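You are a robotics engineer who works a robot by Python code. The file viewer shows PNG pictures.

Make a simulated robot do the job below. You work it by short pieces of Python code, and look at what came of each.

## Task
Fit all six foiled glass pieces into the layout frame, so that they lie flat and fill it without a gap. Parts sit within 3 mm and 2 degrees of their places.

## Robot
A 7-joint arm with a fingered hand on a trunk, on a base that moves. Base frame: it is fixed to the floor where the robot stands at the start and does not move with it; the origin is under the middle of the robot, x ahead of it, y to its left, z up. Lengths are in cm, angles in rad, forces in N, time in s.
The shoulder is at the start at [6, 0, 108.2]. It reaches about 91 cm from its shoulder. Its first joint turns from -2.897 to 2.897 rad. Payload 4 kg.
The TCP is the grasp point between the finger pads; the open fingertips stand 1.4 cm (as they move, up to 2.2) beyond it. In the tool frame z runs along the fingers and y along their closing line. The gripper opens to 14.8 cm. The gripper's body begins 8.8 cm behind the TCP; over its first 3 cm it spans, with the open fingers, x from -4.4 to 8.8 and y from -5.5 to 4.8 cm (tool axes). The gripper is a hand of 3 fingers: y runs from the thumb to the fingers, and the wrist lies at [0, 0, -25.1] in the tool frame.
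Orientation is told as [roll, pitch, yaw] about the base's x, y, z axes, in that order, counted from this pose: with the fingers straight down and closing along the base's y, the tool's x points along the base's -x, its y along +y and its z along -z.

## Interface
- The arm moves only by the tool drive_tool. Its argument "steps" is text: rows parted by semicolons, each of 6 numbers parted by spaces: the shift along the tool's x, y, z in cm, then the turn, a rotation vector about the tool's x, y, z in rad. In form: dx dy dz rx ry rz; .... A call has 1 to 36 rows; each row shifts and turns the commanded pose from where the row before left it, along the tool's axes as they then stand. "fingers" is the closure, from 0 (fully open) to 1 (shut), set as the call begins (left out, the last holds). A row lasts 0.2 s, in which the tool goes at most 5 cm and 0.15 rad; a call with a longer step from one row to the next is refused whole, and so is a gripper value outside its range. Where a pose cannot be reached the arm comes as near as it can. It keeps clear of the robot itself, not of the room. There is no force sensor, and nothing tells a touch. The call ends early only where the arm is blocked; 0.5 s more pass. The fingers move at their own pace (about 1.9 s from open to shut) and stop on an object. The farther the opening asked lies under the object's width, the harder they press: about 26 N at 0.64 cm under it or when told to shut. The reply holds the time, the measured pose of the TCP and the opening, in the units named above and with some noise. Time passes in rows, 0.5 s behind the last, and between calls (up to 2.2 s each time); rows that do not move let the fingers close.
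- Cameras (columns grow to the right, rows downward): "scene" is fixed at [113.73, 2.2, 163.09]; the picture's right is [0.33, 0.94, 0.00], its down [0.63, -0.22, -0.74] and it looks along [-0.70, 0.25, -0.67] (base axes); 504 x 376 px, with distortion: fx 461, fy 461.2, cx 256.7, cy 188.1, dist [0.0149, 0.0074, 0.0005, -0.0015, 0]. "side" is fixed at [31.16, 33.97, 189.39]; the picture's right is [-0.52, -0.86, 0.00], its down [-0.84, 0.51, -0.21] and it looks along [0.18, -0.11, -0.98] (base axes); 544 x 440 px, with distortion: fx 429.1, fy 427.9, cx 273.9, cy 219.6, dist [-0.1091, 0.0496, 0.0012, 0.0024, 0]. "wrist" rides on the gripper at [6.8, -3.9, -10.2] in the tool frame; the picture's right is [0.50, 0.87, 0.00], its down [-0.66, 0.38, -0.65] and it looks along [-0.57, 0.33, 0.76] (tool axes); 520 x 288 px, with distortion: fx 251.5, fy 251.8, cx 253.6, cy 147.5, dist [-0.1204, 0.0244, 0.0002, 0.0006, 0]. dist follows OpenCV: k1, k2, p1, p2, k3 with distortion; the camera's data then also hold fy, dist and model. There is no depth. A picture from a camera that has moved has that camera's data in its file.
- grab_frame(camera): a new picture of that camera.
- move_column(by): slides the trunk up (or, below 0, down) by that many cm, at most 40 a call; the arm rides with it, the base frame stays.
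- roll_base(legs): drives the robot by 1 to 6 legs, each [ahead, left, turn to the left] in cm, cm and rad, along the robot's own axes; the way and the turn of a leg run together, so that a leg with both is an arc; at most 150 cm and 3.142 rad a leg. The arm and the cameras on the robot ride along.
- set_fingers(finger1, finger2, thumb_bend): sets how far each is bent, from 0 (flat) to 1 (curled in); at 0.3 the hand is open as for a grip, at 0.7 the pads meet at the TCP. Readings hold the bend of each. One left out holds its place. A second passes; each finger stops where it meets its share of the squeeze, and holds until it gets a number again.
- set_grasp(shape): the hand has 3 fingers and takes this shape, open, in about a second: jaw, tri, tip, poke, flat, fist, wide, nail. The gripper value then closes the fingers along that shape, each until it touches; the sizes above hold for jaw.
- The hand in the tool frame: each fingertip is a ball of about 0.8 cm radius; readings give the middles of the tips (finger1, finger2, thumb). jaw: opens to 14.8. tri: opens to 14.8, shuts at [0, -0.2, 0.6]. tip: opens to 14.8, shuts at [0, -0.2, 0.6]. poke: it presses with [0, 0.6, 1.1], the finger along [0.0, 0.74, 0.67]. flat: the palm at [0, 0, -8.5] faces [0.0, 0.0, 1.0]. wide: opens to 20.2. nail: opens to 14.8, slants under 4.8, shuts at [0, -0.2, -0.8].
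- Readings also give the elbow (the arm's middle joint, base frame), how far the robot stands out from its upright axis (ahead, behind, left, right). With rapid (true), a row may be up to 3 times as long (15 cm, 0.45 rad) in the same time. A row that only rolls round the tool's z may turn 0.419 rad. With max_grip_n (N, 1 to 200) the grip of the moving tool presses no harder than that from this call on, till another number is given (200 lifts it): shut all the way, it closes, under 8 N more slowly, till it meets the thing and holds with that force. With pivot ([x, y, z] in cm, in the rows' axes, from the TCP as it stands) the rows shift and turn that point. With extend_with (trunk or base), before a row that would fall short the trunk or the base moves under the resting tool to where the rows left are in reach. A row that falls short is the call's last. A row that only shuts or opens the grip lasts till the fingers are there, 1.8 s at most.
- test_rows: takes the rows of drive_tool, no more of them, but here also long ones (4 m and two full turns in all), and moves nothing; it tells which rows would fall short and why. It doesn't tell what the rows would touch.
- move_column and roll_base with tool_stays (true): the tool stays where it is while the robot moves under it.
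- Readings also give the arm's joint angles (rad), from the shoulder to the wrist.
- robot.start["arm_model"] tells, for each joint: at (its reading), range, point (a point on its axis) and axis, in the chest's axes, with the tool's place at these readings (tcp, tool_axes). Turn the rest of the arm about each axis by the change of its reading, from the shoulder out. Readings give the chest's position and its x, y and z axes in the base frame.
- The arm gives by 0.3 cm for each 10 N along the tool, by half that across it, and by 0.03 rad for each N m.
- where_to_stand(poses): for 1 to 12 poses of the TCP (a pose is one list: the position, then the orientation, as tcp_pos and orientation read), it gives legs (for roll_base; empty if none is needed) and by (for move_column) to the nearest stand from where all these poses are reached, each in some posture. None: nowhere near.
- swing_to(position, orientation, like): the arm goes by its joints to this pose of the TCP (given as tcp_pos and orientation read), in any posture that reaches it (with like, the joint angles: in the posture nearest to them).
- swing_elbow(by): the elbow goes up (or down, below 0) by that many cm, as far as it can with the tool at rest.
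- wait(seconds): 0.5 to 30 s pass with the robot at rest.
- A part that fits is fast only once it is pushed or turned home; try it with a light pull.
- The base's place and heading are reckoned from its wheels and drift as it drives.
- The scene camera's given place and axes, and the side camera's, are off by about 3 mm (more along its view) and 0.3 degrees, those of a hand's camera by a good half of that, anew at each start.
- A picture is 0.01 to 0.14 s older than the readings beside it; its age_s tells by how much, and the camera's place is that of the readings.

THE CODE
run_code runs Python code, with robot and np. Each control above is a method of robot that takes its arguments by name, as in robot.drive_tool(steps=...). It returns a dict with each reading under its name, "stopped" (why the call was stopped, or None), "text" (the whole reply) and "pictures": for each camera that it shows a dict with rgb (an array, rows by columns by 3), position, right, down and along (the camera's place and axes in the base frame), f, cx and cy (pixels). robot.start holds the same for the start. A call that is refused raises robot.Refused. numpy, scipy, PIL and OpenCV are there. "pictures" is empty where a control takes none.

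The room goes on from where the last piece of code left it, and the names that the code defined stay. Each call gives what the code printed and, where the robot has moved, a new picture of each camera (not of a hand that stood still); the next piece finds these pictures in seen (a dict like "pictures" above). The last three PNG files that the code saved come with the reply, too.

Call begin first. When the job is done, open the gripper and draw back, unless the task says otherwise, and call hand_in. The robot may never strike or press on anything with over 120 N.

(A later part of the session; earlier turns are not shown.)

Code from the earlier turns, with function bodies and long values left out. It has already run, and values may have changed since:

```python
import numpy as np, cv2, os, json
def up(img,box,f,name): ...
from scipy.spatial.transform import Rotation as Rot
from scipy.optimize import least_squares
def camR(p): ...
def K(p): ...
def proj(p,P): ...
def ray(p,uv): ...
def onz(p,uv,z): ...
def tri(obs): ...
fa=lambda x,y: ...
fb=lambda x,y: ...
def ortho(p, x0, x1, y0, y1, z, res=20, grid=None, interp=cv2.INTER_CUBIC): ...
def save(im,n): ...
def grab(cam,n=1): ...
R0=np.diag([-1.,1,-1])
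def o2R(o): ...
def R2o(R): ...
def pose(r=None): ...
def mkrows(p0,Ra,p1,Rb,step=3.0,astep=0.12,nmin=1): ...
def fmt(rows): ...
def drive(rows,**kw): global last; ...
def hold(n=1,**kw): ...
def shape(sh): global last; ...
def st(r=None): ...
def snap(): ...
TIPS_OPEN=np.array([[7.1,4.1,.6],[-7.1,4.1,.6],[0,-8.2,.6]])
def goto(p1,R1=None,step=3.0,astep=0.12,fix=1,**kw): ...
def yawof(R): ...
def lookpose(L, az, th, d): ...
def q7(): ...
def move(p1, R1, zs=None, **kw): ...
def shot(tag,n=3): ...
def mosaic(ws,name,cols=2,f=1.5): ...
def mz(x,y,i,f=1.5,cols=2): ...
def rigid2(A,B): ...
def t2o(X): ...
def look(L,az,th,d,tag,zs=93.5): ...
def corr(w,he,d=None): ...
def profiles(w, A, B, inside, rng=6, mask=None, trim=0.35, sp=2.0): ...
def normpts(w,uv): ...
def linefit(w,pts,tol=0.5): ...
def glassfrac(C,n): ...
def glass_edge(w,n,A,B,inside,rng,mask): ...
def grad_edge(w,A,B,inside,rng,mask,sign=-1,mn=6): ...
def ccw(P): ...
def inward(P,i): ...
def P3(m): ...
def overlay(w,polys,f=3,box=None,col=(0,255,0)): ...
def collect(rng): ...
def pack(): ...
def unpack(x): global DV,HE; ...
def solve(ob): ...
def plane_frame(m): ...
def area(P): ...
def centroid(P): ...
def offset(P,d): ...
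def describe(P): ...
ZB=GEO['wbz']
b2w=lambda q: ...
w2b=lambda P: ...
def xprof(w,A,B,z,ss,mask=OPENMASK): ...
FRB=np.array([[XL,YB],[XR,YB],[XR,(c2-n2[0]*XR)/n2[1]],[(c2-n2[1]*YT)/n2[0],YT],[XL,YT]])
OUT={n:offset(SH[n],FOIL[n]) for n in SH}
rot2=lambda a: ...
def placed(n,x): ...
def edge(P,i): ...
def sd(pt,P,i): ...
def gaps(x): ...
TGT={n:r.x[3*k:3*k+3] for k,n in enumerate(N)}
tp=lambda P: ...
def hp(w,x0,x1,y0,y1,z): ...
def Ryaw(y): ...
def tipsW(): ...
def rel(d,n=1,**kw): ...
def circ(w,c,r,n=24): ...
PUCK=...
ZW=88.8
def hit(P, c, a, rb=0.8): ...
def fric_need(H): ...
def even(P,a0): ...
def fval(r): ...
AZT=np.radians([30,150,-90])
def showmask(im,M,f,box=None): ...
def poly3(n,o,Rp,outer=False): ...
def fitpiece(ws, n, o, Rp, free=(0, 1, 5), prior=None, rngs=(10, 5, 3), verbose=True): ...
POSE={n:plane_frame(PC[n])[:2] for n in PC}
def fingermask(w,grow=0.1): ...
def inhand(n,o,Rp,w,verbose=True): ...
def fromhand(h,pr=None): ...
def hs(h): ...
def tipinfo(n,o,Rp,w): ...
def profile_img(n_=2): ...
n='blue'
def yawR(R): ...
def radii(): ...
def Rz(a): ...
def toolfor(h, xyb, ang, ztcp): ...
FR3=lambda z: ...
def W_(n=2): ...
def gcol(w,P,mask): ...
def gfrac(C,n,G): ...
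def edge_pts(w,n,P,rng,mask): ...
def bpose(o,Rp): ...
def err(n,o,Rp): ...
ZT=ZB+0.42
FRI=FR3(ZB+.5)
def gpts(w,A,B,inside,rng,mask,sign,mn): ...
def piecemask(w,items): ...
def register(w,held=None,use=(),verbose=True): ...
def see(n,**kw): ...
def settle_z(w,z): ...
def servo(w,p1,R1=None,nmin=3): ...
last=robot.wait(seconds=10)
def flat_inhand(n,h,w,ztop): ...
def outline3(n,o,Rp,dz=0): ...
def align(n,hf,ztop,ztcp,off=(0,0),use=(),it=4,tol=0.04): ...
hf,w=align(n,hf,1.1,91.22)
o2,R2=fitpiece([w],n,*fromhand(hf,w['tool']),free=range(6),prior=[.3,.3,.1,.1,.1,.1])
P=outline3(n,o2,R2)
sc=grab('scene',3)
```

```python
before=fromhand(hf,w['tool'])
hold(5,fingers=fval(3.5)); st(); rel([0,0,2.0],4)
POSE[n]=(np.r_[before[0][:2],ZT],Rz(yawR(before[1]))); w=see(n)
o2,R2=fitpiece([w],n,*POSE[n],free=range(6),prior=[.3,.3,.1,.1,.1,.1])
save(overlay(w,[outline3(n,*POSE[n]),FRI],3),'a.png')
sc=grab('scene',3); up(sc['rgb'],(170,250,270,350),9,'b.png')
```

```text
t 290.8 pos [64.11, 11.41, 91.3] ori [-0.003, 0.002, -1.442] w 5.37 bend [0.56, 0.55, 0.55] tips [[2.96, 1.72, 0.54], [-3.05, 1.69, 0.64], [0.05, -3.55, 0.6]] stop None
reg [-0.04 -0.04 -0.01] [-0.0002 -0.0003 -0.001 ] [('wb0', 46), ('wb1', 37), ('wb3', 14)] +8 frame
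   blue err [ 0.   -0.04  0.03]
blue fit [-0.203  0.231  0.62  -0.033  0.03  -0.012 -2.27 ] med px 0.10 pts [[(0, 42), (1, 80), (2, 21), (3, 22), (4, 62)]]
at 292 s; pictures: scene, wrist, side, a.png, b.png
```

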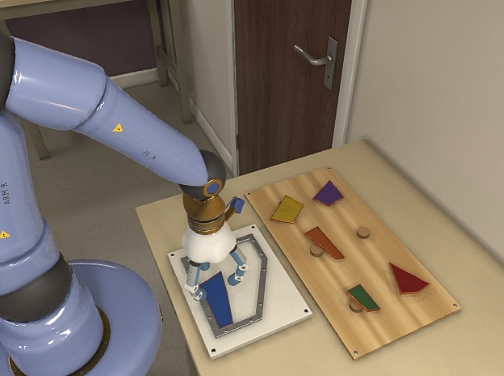

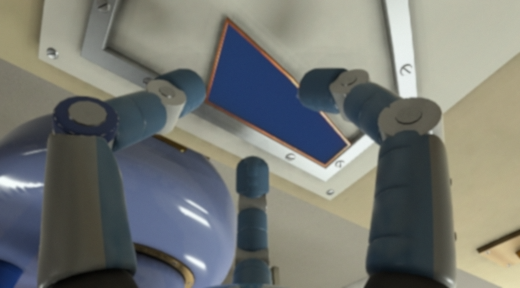

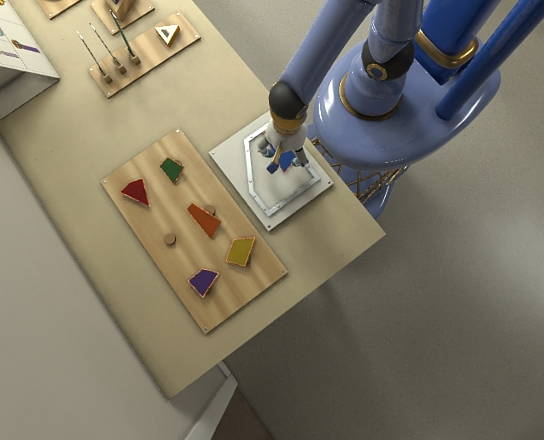

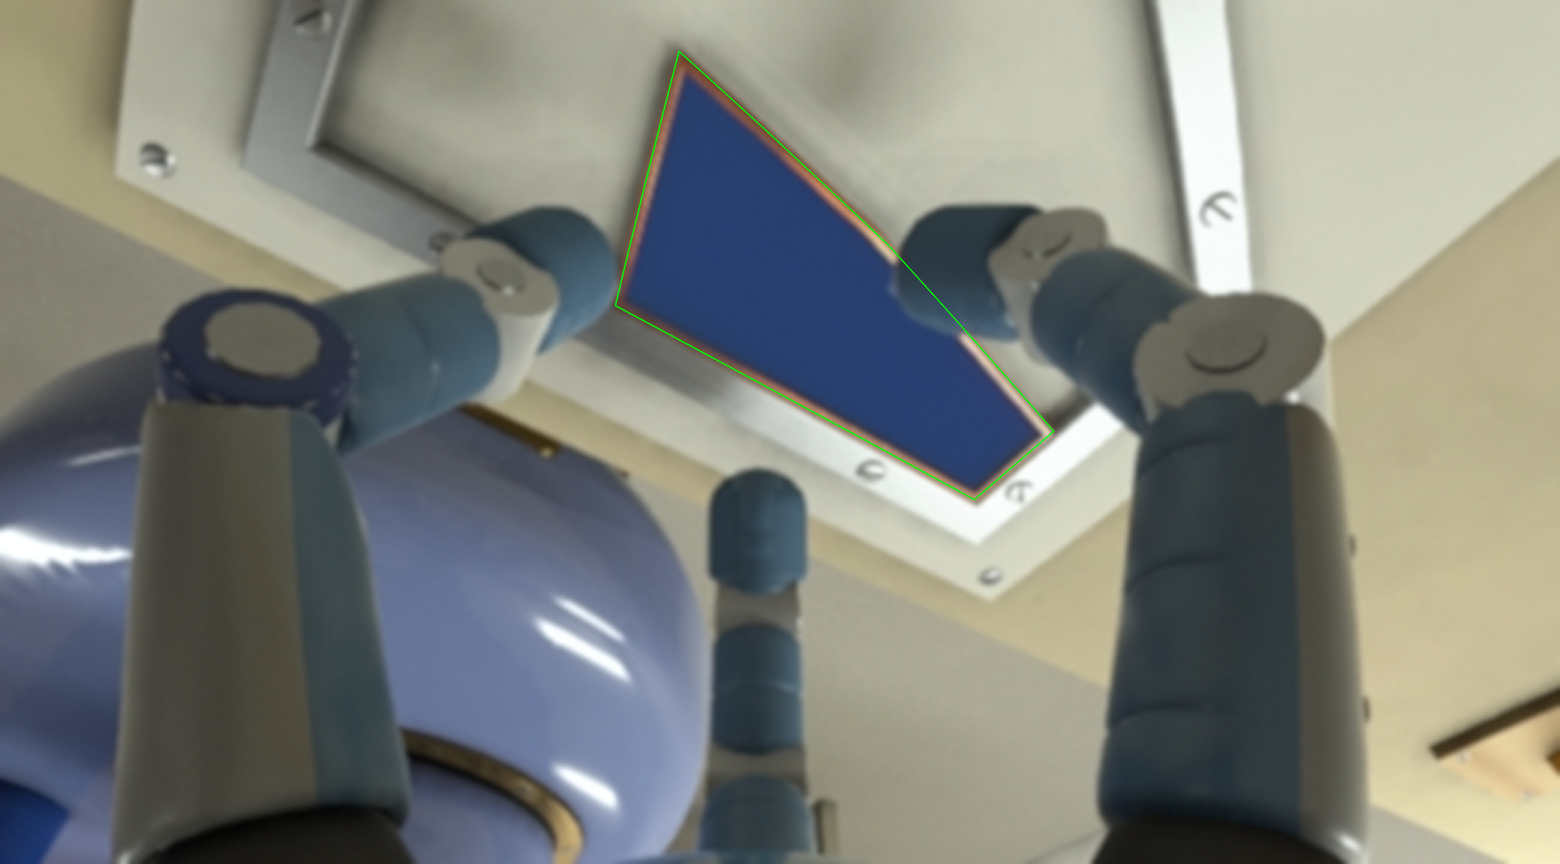

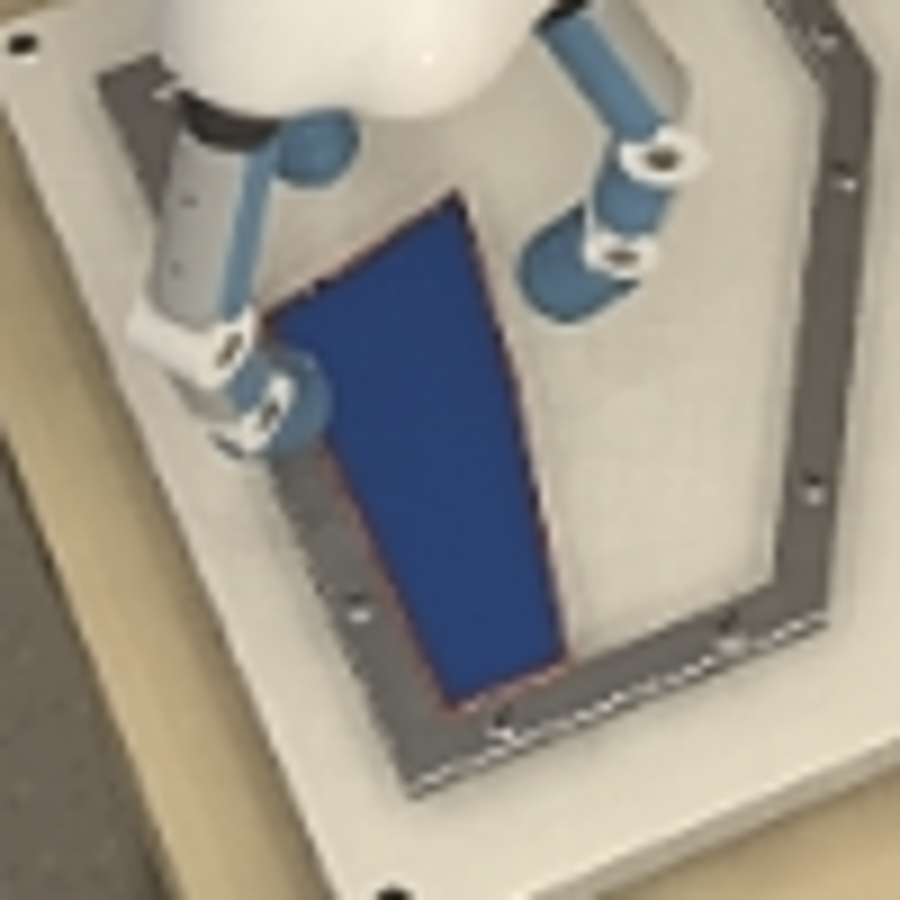

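```python
PLACED=['blue']
rel([0,0,8],4); hold(1,fingers=0); print(last['joint angles'])
goto([63,20,108],step=3,fix=0)
try:
    last=robot.swing_to(position=[63,20,108],orientation=[0,0,-1.44],like=[0.1,0.1,0,2.0,0,1.1,1.4]); print(last['text'])
except robot.Refused as ex: print('refused',ex)
def overview(vs=((-86,35,23),(4,35,24),(94,35,23)),L=(0,0),show=True):
    ws=[]
    for az,th,d in vs:
        a=np.radians(az); pt,Rt=lookpose(np.r_[b2w(L)+1.5*np.array([np.cos(a),np.sin(a)]),89.2],az,th,d)
        if move(pt,Rt): ws.append(register(W_(3)))
    for n in PLACED:
        o,Rp=fitpiece(ws,n,*POSE[n],free=range(6),verbose=False,rngs=(6,4,3)); P=outline3(n,o,Rp)
        f=fitpiece(ws,n,np.r_[o[:2],ZT],Rz(yawR(Rp)),verbose=False,rngs=(4,3)); POSE[n]=f
        print(n,'err',err(n,o,Rp).round(2),'flat fit',err(n,*f).round(2),'corner heights',(P[:,2]-ZB).round(2))
    return ws
ws=overview()
save(np.vstack([overlay(x,[outline3(k,*POSE[k]) for k in PLACED],3,(100,10,420,200)) for x in ws[::2]]),'a.png')
```

```text
[-2.023, 0.302, -2.168, 2.335, 0.297, 1.002, 1.169]
time_s: 299.5
tcp_pos: [63.0, 20.15, 108.06]
orientation: [0.005, 0.002, -1.441]
width: 14.62
shape: jaw
bend: [0.3, 0.3, 0.31]
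fingertips: [[7.16, 4.11, 0.59], [-7.04, 4.05, 0.64], [0.04, -8.17, 0.53]]
joint angles: [-0.197, 0.017, -0.183, 1.937, -0.002, 1.185, 1.52]
elbow: [65.53, -11.22, 141.84]
trunk travel left (down, up): [-51.7, 7.3]
robot x, y, heading: [66.24, -21.37, 1.63]
stands out: [50.8, 32.3, 33.8, 27.9]
chest position: [66.24, -21.54, 108.25]
chest axes: [[-0.065, 0.9979, 0.0], [-0.9979, -0.065, -0.0001], [-0.0001, 0.0, 1.0]]
reg [ 0.01 -0.07  0.01] [-0.0001 -0.0005  0.001 ] [('wb0', 69), ('wb1', 58), ('wb2', 68), ('wb3', 60)] +9 frame
reg [-0.08  0.01  0.01] [0.0003 0.0002 0.0001] [('wb0', 76), ('wb1', 63), ('wb2', 76)] +9 frame
reg [-0.1  -0.03 -0.  ] [0.0005 0.0002 0.0012] [('wb0', 67), ('wb1', 58), ('wb2', 69), ('wb3', 60)] +9 frame
blue err [-0.02 -0.04 -0.16] flat fit [ 0.01 -0.04  0.12] corner heights [0.42 0.32 0.5  0.56 0.49]
at 308 s; pictures: scene, wrist, side, a.png
```

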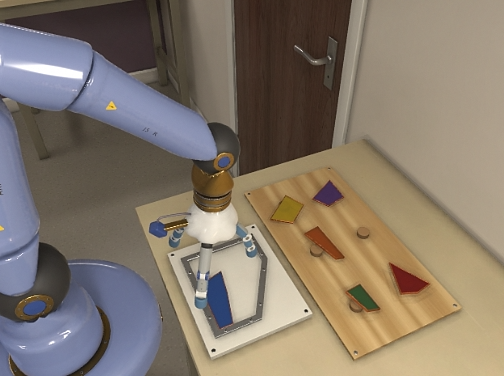

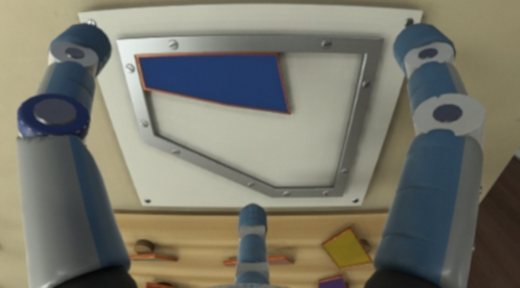

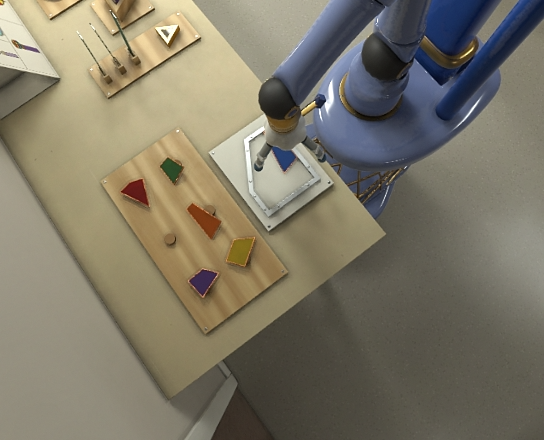

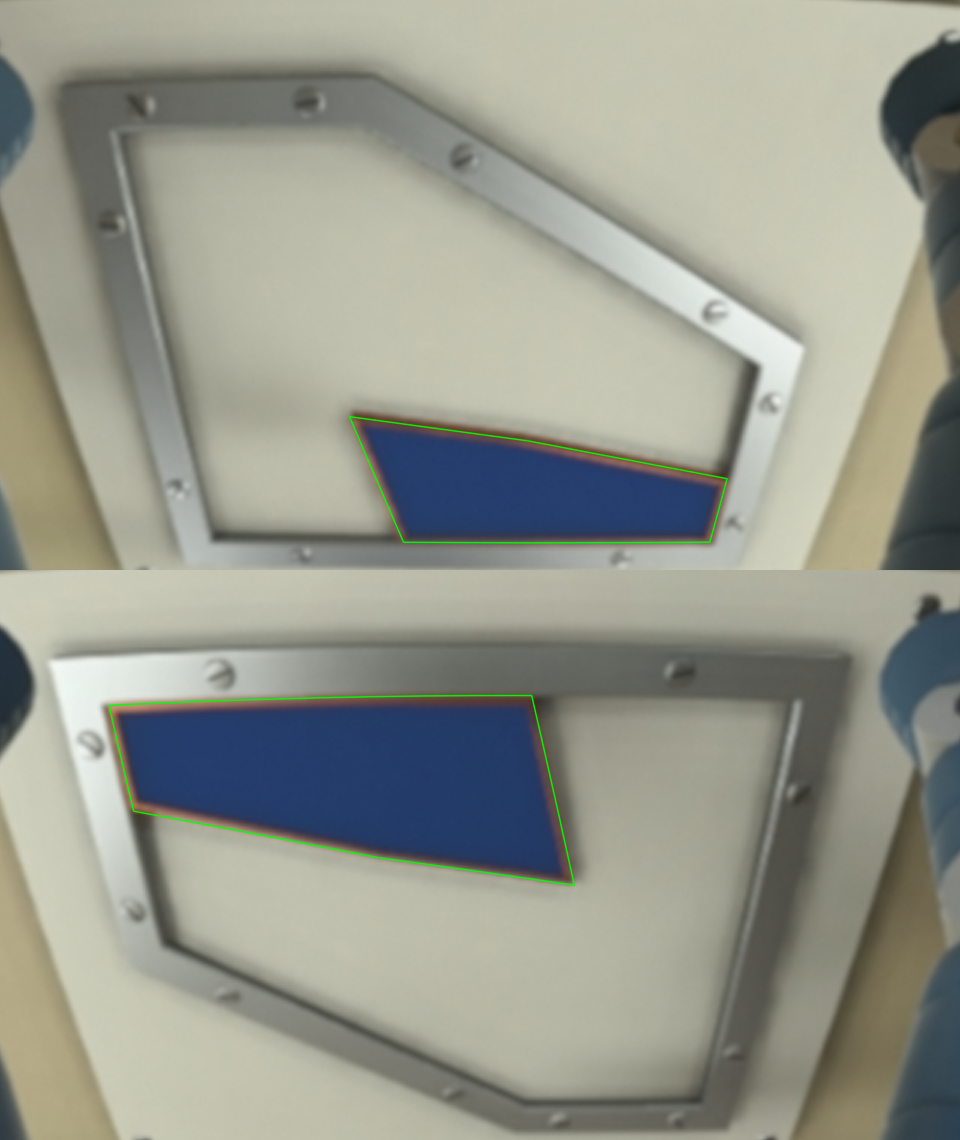

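```python
def even(P,a0,rb=0.3):
    f=lambda c:np.diff([hit(P,c,a0+k*2*np.pi/3,rb)[0] for k in range(3)])
    c=least_squares(f,[0.,0.]).x
    return c,[hit(P,c,a0+k*2*np.pi/3,rb) for k in range(3)]
FAZ={'thumb':-90,'finger1':150,'finger2':30}
def grasp_pose(n,o,Rp,a0,who,ztop=1.0,less=0.0):
    c,H=even(OUT[n],np.radians(a0)); R=Rp@Ryaw(np.radians(a0-FAZ[who])); p=o+Rp@np.r_[c,ztop]
    if less:
        ax=np.cross([0,0,1],Rp[:,2]); ax/=np.linalg.norm(ax); dR=Rot.from_rotvec(-ax*np.radians(less)).as_matrix()
        piv=o+Rp@np.r_[H[0][4],-.4]; p=piv+dR@(p-piv); R=dR@R
    return p,R,H
def tipsat(p,R,r): return p+np.array([[r*np.cos(a),r*np.sin(a),.6] for a in AZT])@R.T
n='green'; o,Rp=POSE[n]
for a0 in (70,75,80):
    gp,gR,H=grasp_pose(n,o,Rp,a0,'finger2',1.0,2); r0=H[0][0]
    print(a0,'r %.2f'%r0,[(h[1],round(float(h[2]),1),int(h[3])) for h in H],gp.round(2),R2o(gR).round(2),'tips over board',(tipsat(gp,gR,r0+.3)[:,2]-ZW).round(2),'puck',np.linalg.norm(tipsat(gp,gR,r0+.3)[:,:2]-PUCK[n],axis=1).round(1))
a0=76; gp,gR,H=grasp_pose(n,o,Rp,a0,'finger2',1.0,2); r0=H[0][0]
hold(1,fingers=fval(r0+1.2),max_grip_n=3)
move(gp+[0,0,7],gR); goto(gp+[0,0,3.0],gR,step=1.5); st(); print(last['joint angles'])
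w=W_(); og,Rg=fitpiece([w],n,o,Rp,free=(0,1)); fitpiece([w],n,o,Rp,free=range(6),prior=[.2,.2,.1,.05,.05,.05])
save(overlay(w,[poly3(n,og,Rg)],3),'a.png')
```

```text
70 r 2.70 [(1, 2.2, -25), (2, 2.4, -11), (3, 2.0, 16)] [75.9  37.24 91.04] [-0.33  0.23  0.66] tips over board [1.82 0.61 2.64] puck [4.1 4.4 1. ]
75 r 2.69 [(1, 2.4, -20), (2, 2.6, -6), (3, 1.7, 21)] [75.95 37.17 91.07] [-0.31  0.26  0.74] tips over board [1.95 0.61 2.61] puck [3.9 4.3 1.2]
80 r 2.70 [(1, 2.5, -15), (2, 2.3, -1), (3, 1.5, 26)] [76.01 37.11 91.1 ] [-0.29  0.29  0.83] tips over board [2.08 0.61 2.57] puck [3.7 4.3 1.5]
t 314.9 pos [76.1, 37.12, 94.09] ori [-0.306, 0.272, 0.764] w 6.16 bend [0.53, 0.53, 0.53] tips [[3.3, 1.91, 0.69], [-3.39, 1.87, 0.58], [0.08, -3.9, 0.65]] stop None
[0.164, 1.059, -0.145, 0.764, 0.028, 1.717, -1.002]
green fit [-0.055  0.077  0.405] med px 0.30 pts [[(0, 25), (1, 55), (2, 44), (3, 49)]]
green fit [-0.215 -0.073  1.192  0.018  0.018 -0.004 -2.176] med px 0.12 pts [[(0, 28), (1, 58), (2, 44), (3, 53)]]
at 315 s; pictures: scene, wrist, side, a.png
```

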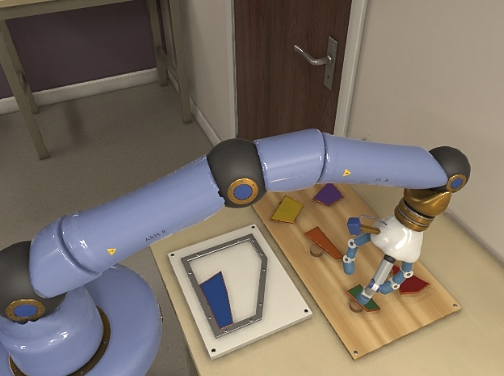

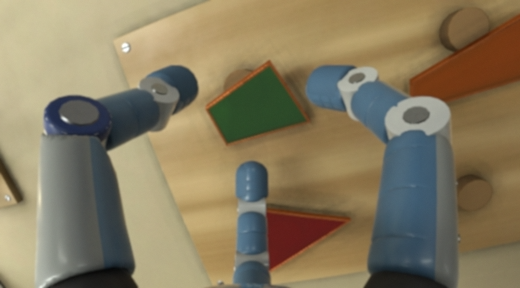

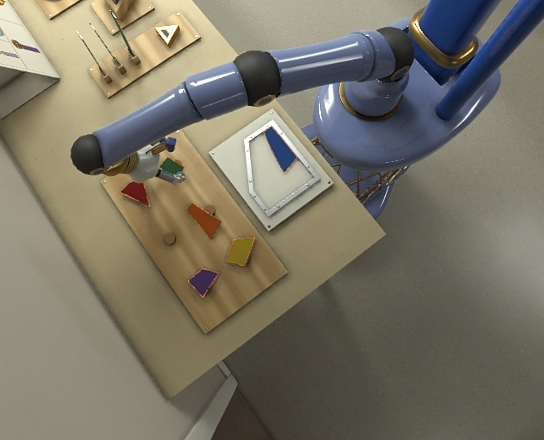

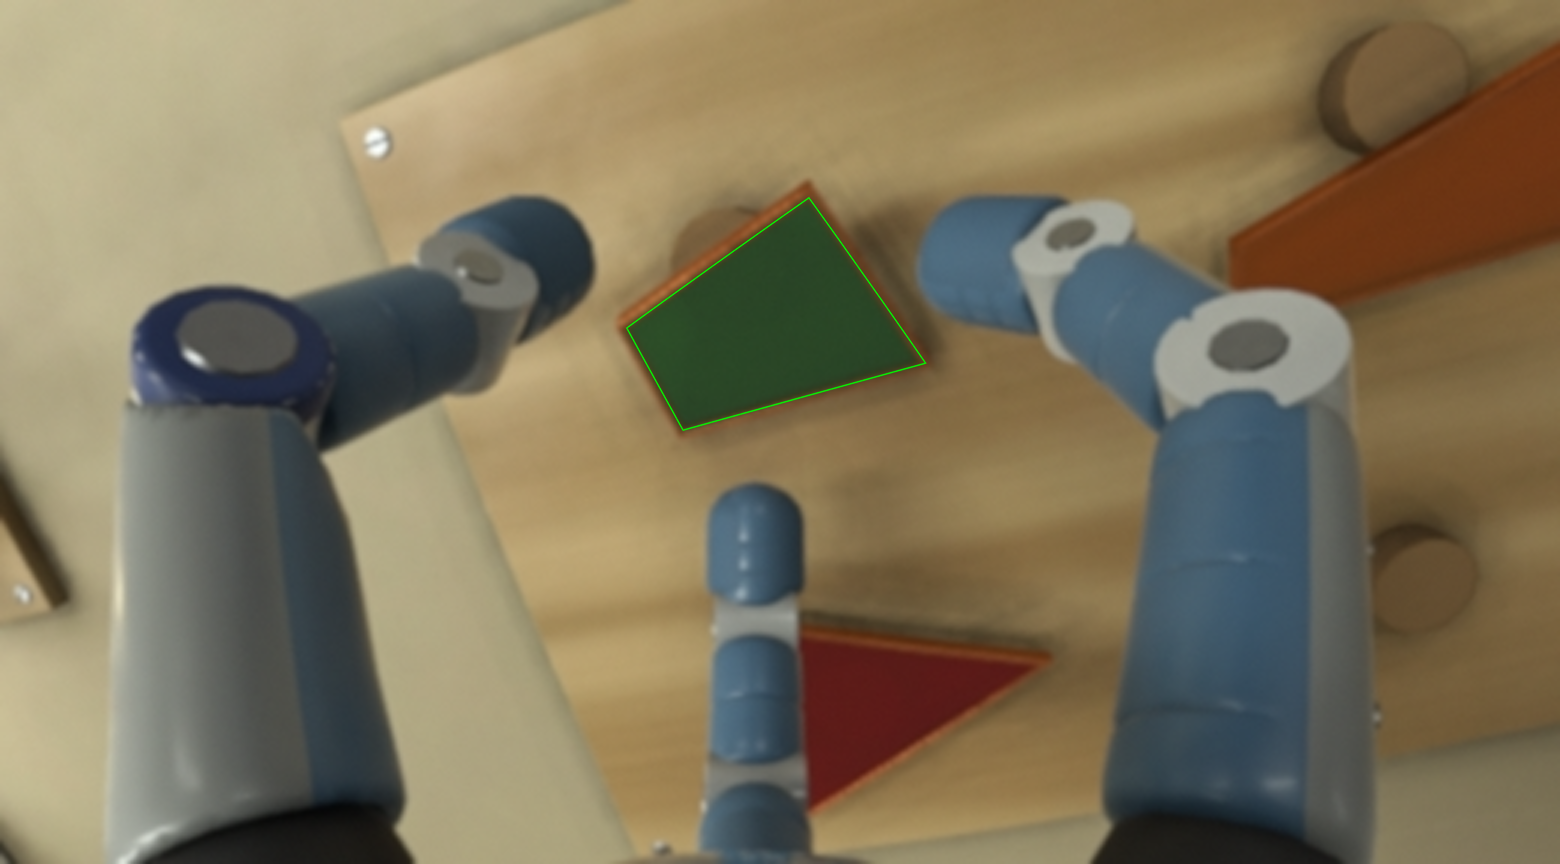

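```python
POSE[n]=(o*.5+og*.5,Rp); o,Rp=POSE[n]
gp,gR,H=grasp_pose(n,o,Rp,a0,'finger2',1.0,4); r0=H[0][0]
hold(3,fingers=fval(r0+0.9))
low=lambda p,R,r:tipsat(p,R,r)[1,2]
z0=gp[2]+(ZW+1.25-low(gp,gR,r0+.9))
goto(np.r_[gp[:2],z0+.8],gR,step=.6); goto(np.r_[gp[:2],z0],gR,step=.3,fix=0)
zc=1.25
for i in range(7):
    p,R=pose(); print('cmd %.2f'%zc,'meas %.2f'%(low(p,R,r0+.9)-ZW),last['tcp_pos'],last['orientation'],last['fingertips'][1])
    if low(p,R,r0+.9)-ZW-zc>0.22: break
    rel([0,0,-0.12],2); zc-=.12
w=W_(); save(overlay(w,[poly3(n,o,Rp)],3),'a.png')
rel([0,0,0.8],3); st()
```

```text
cmd 1.25 meas 1.32 [75.99, 37.12, 91.93] [-0.277, 0.251, 0.771] [-3.15, 1.83, 0.65]
cmd 1.13 meas 1.19 [75.86, 37.12, 91.8] [-0.277, 0.251, 0.771] [-3.15, 1.83, 0.65]
cmd 1.01 meas 0.97 [75.98, 37.04, 91.58] [-0.277, 0.251, 0.771] [-3.15, 1.83, 0.65]
cmd 0.89 meas 0.88 [76.07, 37.06, 91.49] [-0.277, 0.251, 0.771] [-3.15, 1.83, 0.65]
cmd 0.77 meas 0.81 [75.97, 36.98, 91.42] [-0.275, 0.252, 0.768] [-3.1, 1.8, 0.54]
cmd 0.65 meas 0.85 [75.93, 37.17, 91.45] [-0.274, 0.25, 0.769] [-3.02, 1.73, 0.48]
cmd 0.53 meas 0.82 [75.92, 37.19, 91.42] [-0.274, 0.25, 0.769] [-3.02, 1.73, 0.48]
t 323.9 pos [75.96, 37.18, 91.97] ori [-0.274, 0.252, 0.77] w 5.77 bend [0.55, 0.53, 0.55] tips [[3.04, 1.81, 0.49], [-3.34, 1.99, 0.56], [0.0, -3.65, 0.56]] stop None
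at 324 s; pictures: scene, wrist, side, a.png
```

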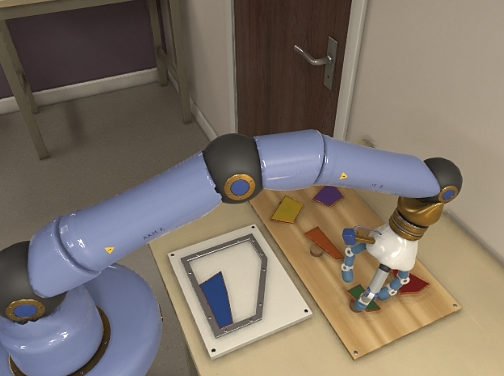

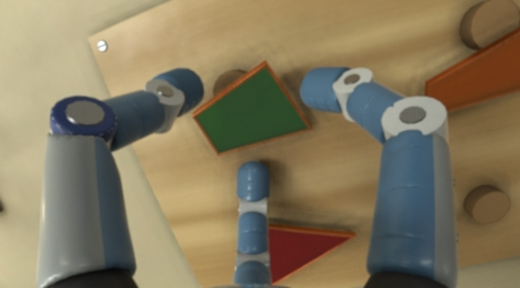

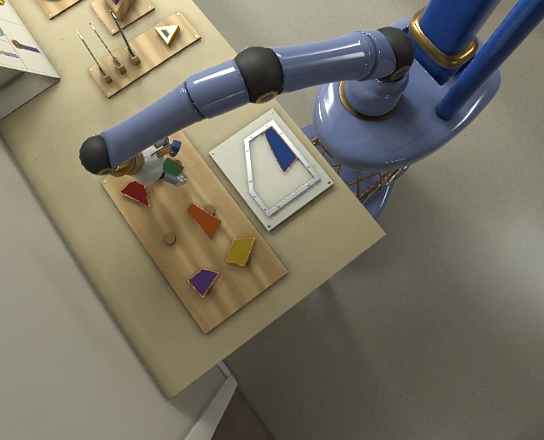

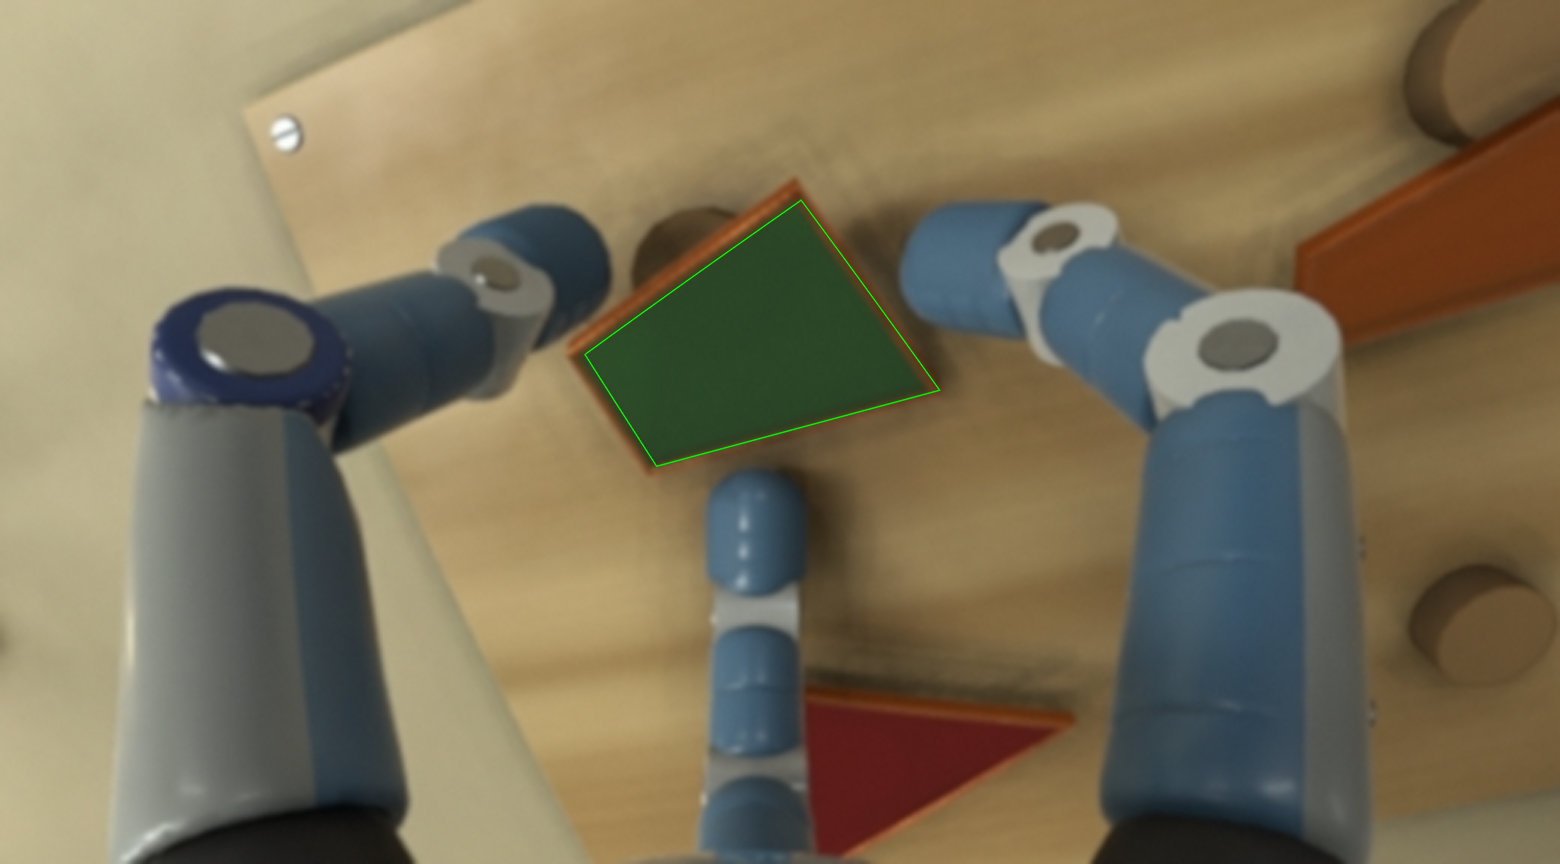

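```python
def bendof(r): return 0.7-(r-0.8)/7.4*0.4
FI={'finger1':0,'finger2':1,'thumb':2}; FKEY=['finger1','finger2','thumb_bend']
def lean_grasp(n,o,Rp,a0,who,up=0.35,zlow=0.86):
    c,H=even(OUT[n],np.radians(a0)); r0=H[0][0]; T=[]
    for k in range(3):
        a=np.radians(a0+120*k); t=o+Rp@np.r_[c+r0*np.array([np.cos(a),np.sin(a)]),up]
        if t[2]<ZW+zlow: t=t+Rp[:,2]*(ZW+zlow-t[2])/Rp[2,2]
        T.append(t)
    T=np.array(T); nz=np.cross(T[1]-T[0],T[2]-T[0]); nz/=np.linalg.norm(nz)
    ax=np.cross(Rp[:,2],nz); R=Rot.from_rotvec(ax).as_matrix()@Rp@Ryaw(np.radians(a0-FAZ[who]))
    print('  ups',((T-o)@Rp[:,2]).round(2),'z',(T[:,2]-ZW).round(2),'puck',np.linalg.norm(T[:,:2]-PUCK[n],axis=1).round(1),'hand tilt %.1f r0 %.2f'%(np.degrees(np.arccos(nz[2])),r0))
    return T.mean(0)+nz*.6,R,r0
def setf(rs):
    global last
    last=robot.set_fingers(**{FKEY[i]:float(bendof(r)) for i,r in enumerate(rs) if r is not None}); return last
w=W_(); og,Rg=fitpiece([w],n,o,Rp,free=(0,1))
gp,gR,r0=lean_grasp(n,og,Rg,a0,'finger2')
setf([r0+.7,r0+.15,r0+.7]); st()
w=W_(); og,Rg=fitpiece([w],n,og,Rg,free=(0,1)); gp,gR,r0=lean_grasp(n,og,Rg,a0,'finger2')
servo(w,gp-gR[:,2]*.45,gR); w=W_(); og,Rg=fitpiece([w],n,og,Rg,free=(0,1)); gp,gR,r0=lean_grasp(n,og,Rg,a0,'finger2')
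print('above by',(w['tool'][0]-gp).round(2),tipinfo(n,og,Rg,w))
servo(w,gp,gR); st(); w=W_(); ws=[w]; og,Rg=fitpiece([w],n,og,Rg,free=(0,1)); print(tipinfo(n,og,Rg,w),(tipsW()[:,2]-ZW).round(2))
setf([r0-.1,None,r0-.1]); st(); w=W_(); ws.append(w); og,Rg=fitpiece([w],n,og,Rg,free=(0,1,5)); print(radii(),tipinfo(n,og,Rg,w))
hold(8,fingers=1.0,max_grip_n=3); st(); w=W_(); ws.append(w); og,Rg=fitpiece([w],n,og,Rg,free=(0,1,5)); print(radii(),tipinfo(n,og,Rg,w))
h=(w['tool'][1].T@(og-w['tool'][0]),w['tool'][1].T@Rg); print(hs(h))
rel([0,0,0.6],4); st(); w=W_(); ws.append(w); print(radii())
mosaic([x['rgb'][20:220,130:390] for x in ws],'a.png',2,3)
```

```text
green fit [-0.075  0.014  0.672] med px 0.20 pts [[(0, 28), (1, 62), (2, 28), (3, 55)]]
  ups [0.58 0.35 0.35] z [0.86 1.98 2.59] puck [4.2 3.7 0.9] hand tilt 22.1 r0 2.69
t 324.9 pos [75.96, 37.18, 91.97] ori [-0.277, 0.251, 0.772] w 4.45 bend [0.56, 0.56, 0.56] tips [[3.01, 1.67, 0.51], [-2.95, 1.77, 0.57], [-0.02, -3.44, 0.59]] stop None
green fit [0.007 0.004 0.96 ] med px 0.21 pts [[(0, 28), (1, 52), (2, 9), (3, 42)]]
  ups [0.58 0.35 0.35] z [0.86 1.98 2.59] puck [4.2 3.7 1. ] hand tilt 22.1 r0 2.69
green fit [0.073 0.024 1.013] med px 0.36 pts [[(0, 29), (1, 46), (2, 15), (3, 38)]]
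  ups [0.58 0.35 0.35] z [0.86 1.98 2.59] puck [4.3 3.7 1. ] hand tilt 22.1 r0 2.69
above by [-0.12  0.15  0.45] e2 out 1.18 up 0.91 | e1 out 0.44 up 1.01 | e3 out 1.00 up 0.80
t 326.8 pos [75.96, 37.37, 91.28] ori [-0.311, 0.244, 0.769] w 4.45 bend [0.56, 0.59, 0.56] tips [[3.01, 1.67, 0.51], [-2.44, 1.44, 0.59], [-0.02, -3.44, 0.59]] stop None
green fit [0.002 0.045 1.303] med px 0.42 pts [[(0, 30), (1, 38), (2, 13), (3, 39)]]
e2 out 1.07 up 0.52 | e1 out 0.48 up 0.70 | e3 out 0.94 up 0.47 [2.24 0.92 2.95]
t 328.0 pos [75.97, 37.36, 91.29] ori [-0.311, 0.242, 0.769] w 3.9 bend [0.57, 0.59, 0.57] tips [[2.64, 1.65, 0.46], [-2.44, 1.44, 0.59], [0.04, -3.12, 0.66]] stop None
green fit [ 0.023  0.006 -0.006  0.794] med px 0.19 pts [[(0, 29), (1, 36), (2, 8), (3, 34)]]
[3.11 2.83 3.12] e2 out 0.75 up 0.58 | e1 out 0.46 up 0.71 | e3 out 0.67 up 0.42
t 329.9 pos [75.85, 37.33, 91.35] ori [-0.309, 0.243, 0.77] w 3.68 bend [0.61, 0.61, 0.6] tips [[2.15, 1.27, 0.53], [-2.25, 1.27, 0.63], [-0.02, -2.41, 0.65]] stop None
green fit [-2.000e-03 -1.680e-01 -9.000e-03  2.491e+00] med px 0.15 pts [[(0, 6), (1, 28), (3, 23)]]
[2.5  2.58 2.41] e2 out 0.11 up 0.73 | e1 out 0.21 up 0.87 | e3 out 0.00 up 0.66
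in hand: [-0.23 -0.08  1.36] tilt/turn [133.2   1.4  -3. ]
t 331.0 pos [75.98, 37.2, 91.77] ori [-0.309, 0.243, 0.77] w 3.65 bend [0.61, 0.61, 0.6] tips [[2.15, 1.27, 0.53], [-2.08, 1.26, 0.61], [0.02, -2.6, 0.68]] stop None
[2.5  2.43 2.6 ]
at 331 s; pictures: scene, wrist, side, a.png
```

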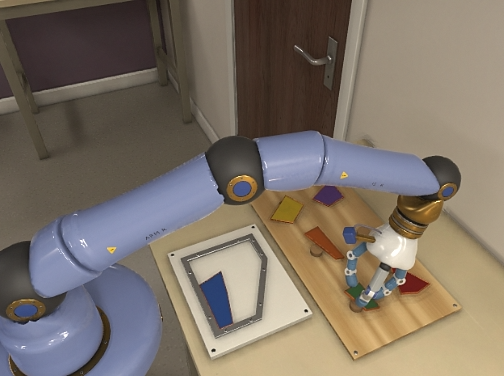

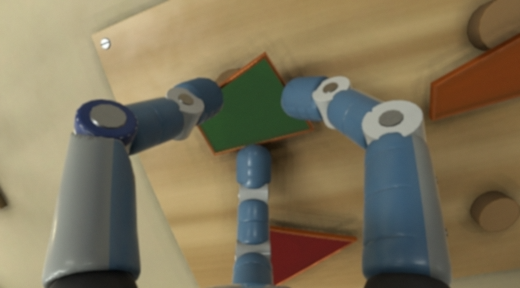

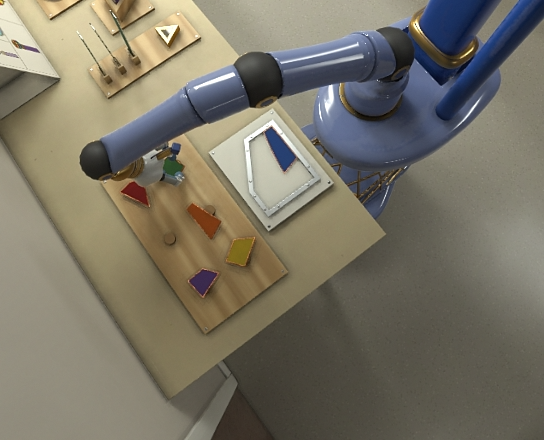

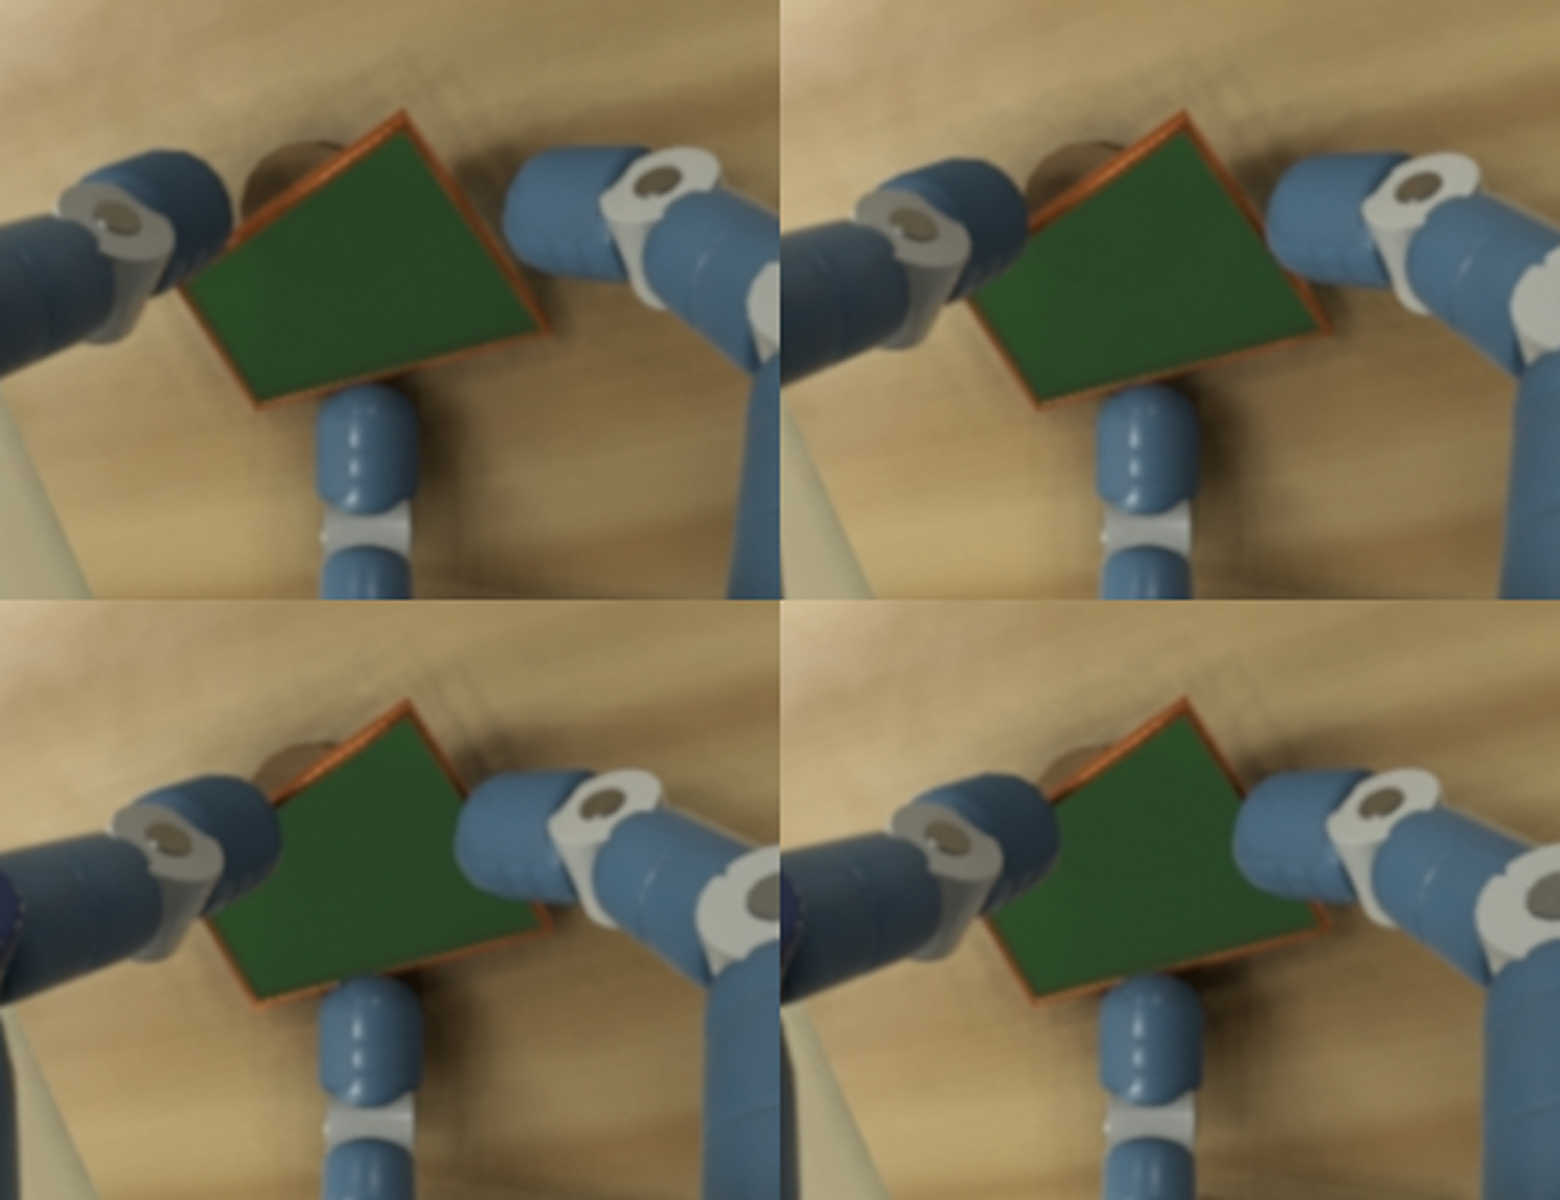

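```python
ws=[w]
rel([0,0,1.6],5); ws.append(W_()); print(radii())
p,R=pose(); goto([p[0]-1,p[1]-2,94],Ryaw(yawR(R@R0)),step=.6,astep=.07,fix=0); ws.append(W_()); print(radii())
hf=flat_inhand(n,h,ws[-1],1.1); print(hs(hf))
def carry(pp,pR,step=1.5,astep=.1):
    p,R=pose(); y0=yawof(R); dy=(yawof(pR)-y0+np.pi)%(2*np.pi)-np.pi
    dy=sorted([dy+k*2*np.pi for k in (-1,0,1)],key=lambda d:(abs(q7()-d)>2.75,abs(d)))[0]
    rows=[];a,Ra=p,R
    for i in (1,2,3):
        b=p+(pp-p)*i/3; Rb=Ryaw(y0+dy*i/3); rows+=mkrows(a,Ra,b,Rb,step,astep); a,Ra=b,Rb
    drive(rows); goto(pp,pR,fix=0); st(); print(last['joint angles'])
PARK=np.array([-4.0,1.9])
pp,pR=toolfor(hf,PARK,TGT[n][2],93.5); print(yawof(pR)); carry(pp,pR); ws.append(W_()); print(radii())
mosaic([x['rgb'][20:220,130:390] for x in ws],'a.png',2,3)
```

```text
[2.5  2.43 2.6 ]
[2.5  2.43 2.6 ]
in hand: [ 0.07 -0.25  1.1 ] tilt/turn [132.9   0.    0. ]
-2.361459651858333
t 341.4 pos [59.37, 17.91, 93.56] ori [-0.001, 0.002, -2.359] w 0.01 bend [0.7, 0.7, 0.7] tips [[0.7, 0.45, 0.7], [-0.65, 0.3, 0.74], [0.0, -0.77, 0.61]] stop None
[-0.934, 0.284, -0.895, 2.236, 0.326, 0.749, 2.239]
[0.83 0.72 0.77]
at 341 s; pictures: scene, wrist, side, a.png
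```

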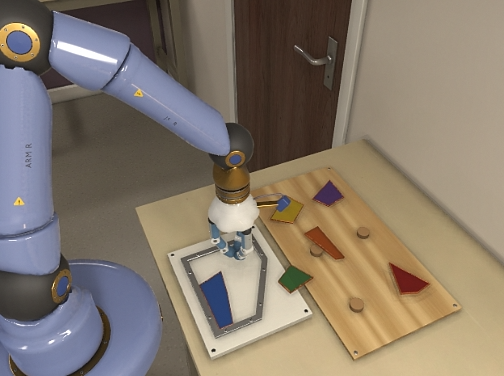

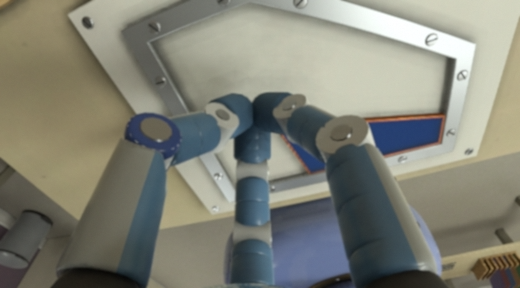

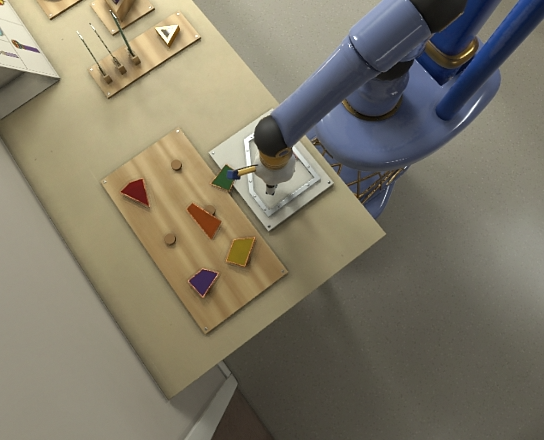

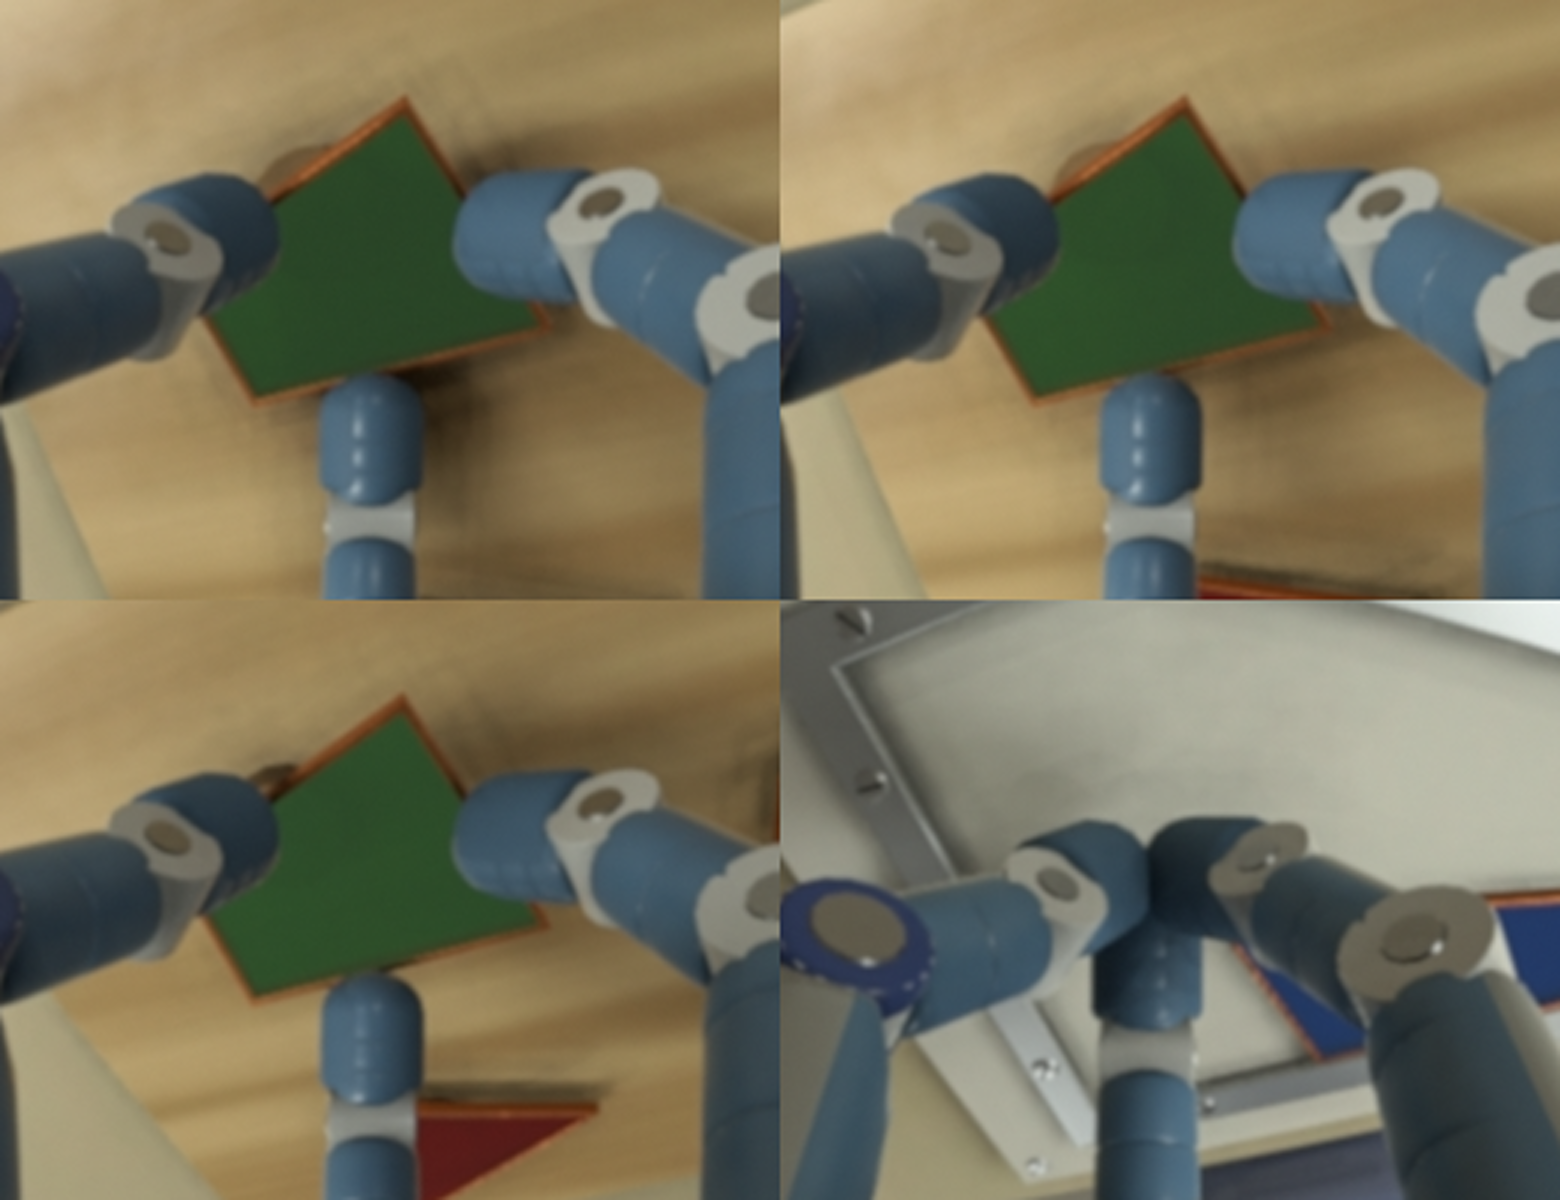

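```python
rel([0,0,6],3); hold(1,fingers=0)
X,e=tri([(seen['scene'],np.array([294,278.])),(seen['side'],np.array([225,178.]))]); X=t2o(X); print(X)
ws=[]
for az,th,d in [(-100,25,19),(-20,35,18),(60,40,18),(140,30,19)]:
    a=np.radians(az); pt,Rt=lookpose(X+np.array([np.cos(a),np.sin(a),0]),az,th,d)
    if (pt+TIPS_OPEN@Rt.T)[:,2].min()>93 and move(pt,Rt): ws.append(register(W_(3)))
x0=round(X[0])-6;y0=round(X[1])-6
mosaic([ortho(x,x0,x0+12,y0,y0+12,89.6,40,1) for x in ws],'a.png',2,1)
mosaic([x['rgb'][40:220,150:370] for x in ws],'b.png',2,3)
```

```text
[67.17431552 27.08215645 89.14778875]
Traceback (most recent call last):
  File "code47", line 9, in <module>
    mosaic([ortho(x,x0,x0+12,y0,y0+12,89.6,40,1) for x in ws],'a.png',2,1)
    ~~~~~~^^^^^^^^^^^^^^^^^^^^^^^^^^^^^^^^^^^^^^^^^^^^^^^^^^^^^^^^^^^^^^^^
  File "code11", line 49, in mosaic
    im=np.vstack([np.hstack(ims[i:i+cols]) for i in range(0,len(ims),cols)])
ValueError: need at least one array to concatenate
at 344 s; pictures: scene, wrist, side
```

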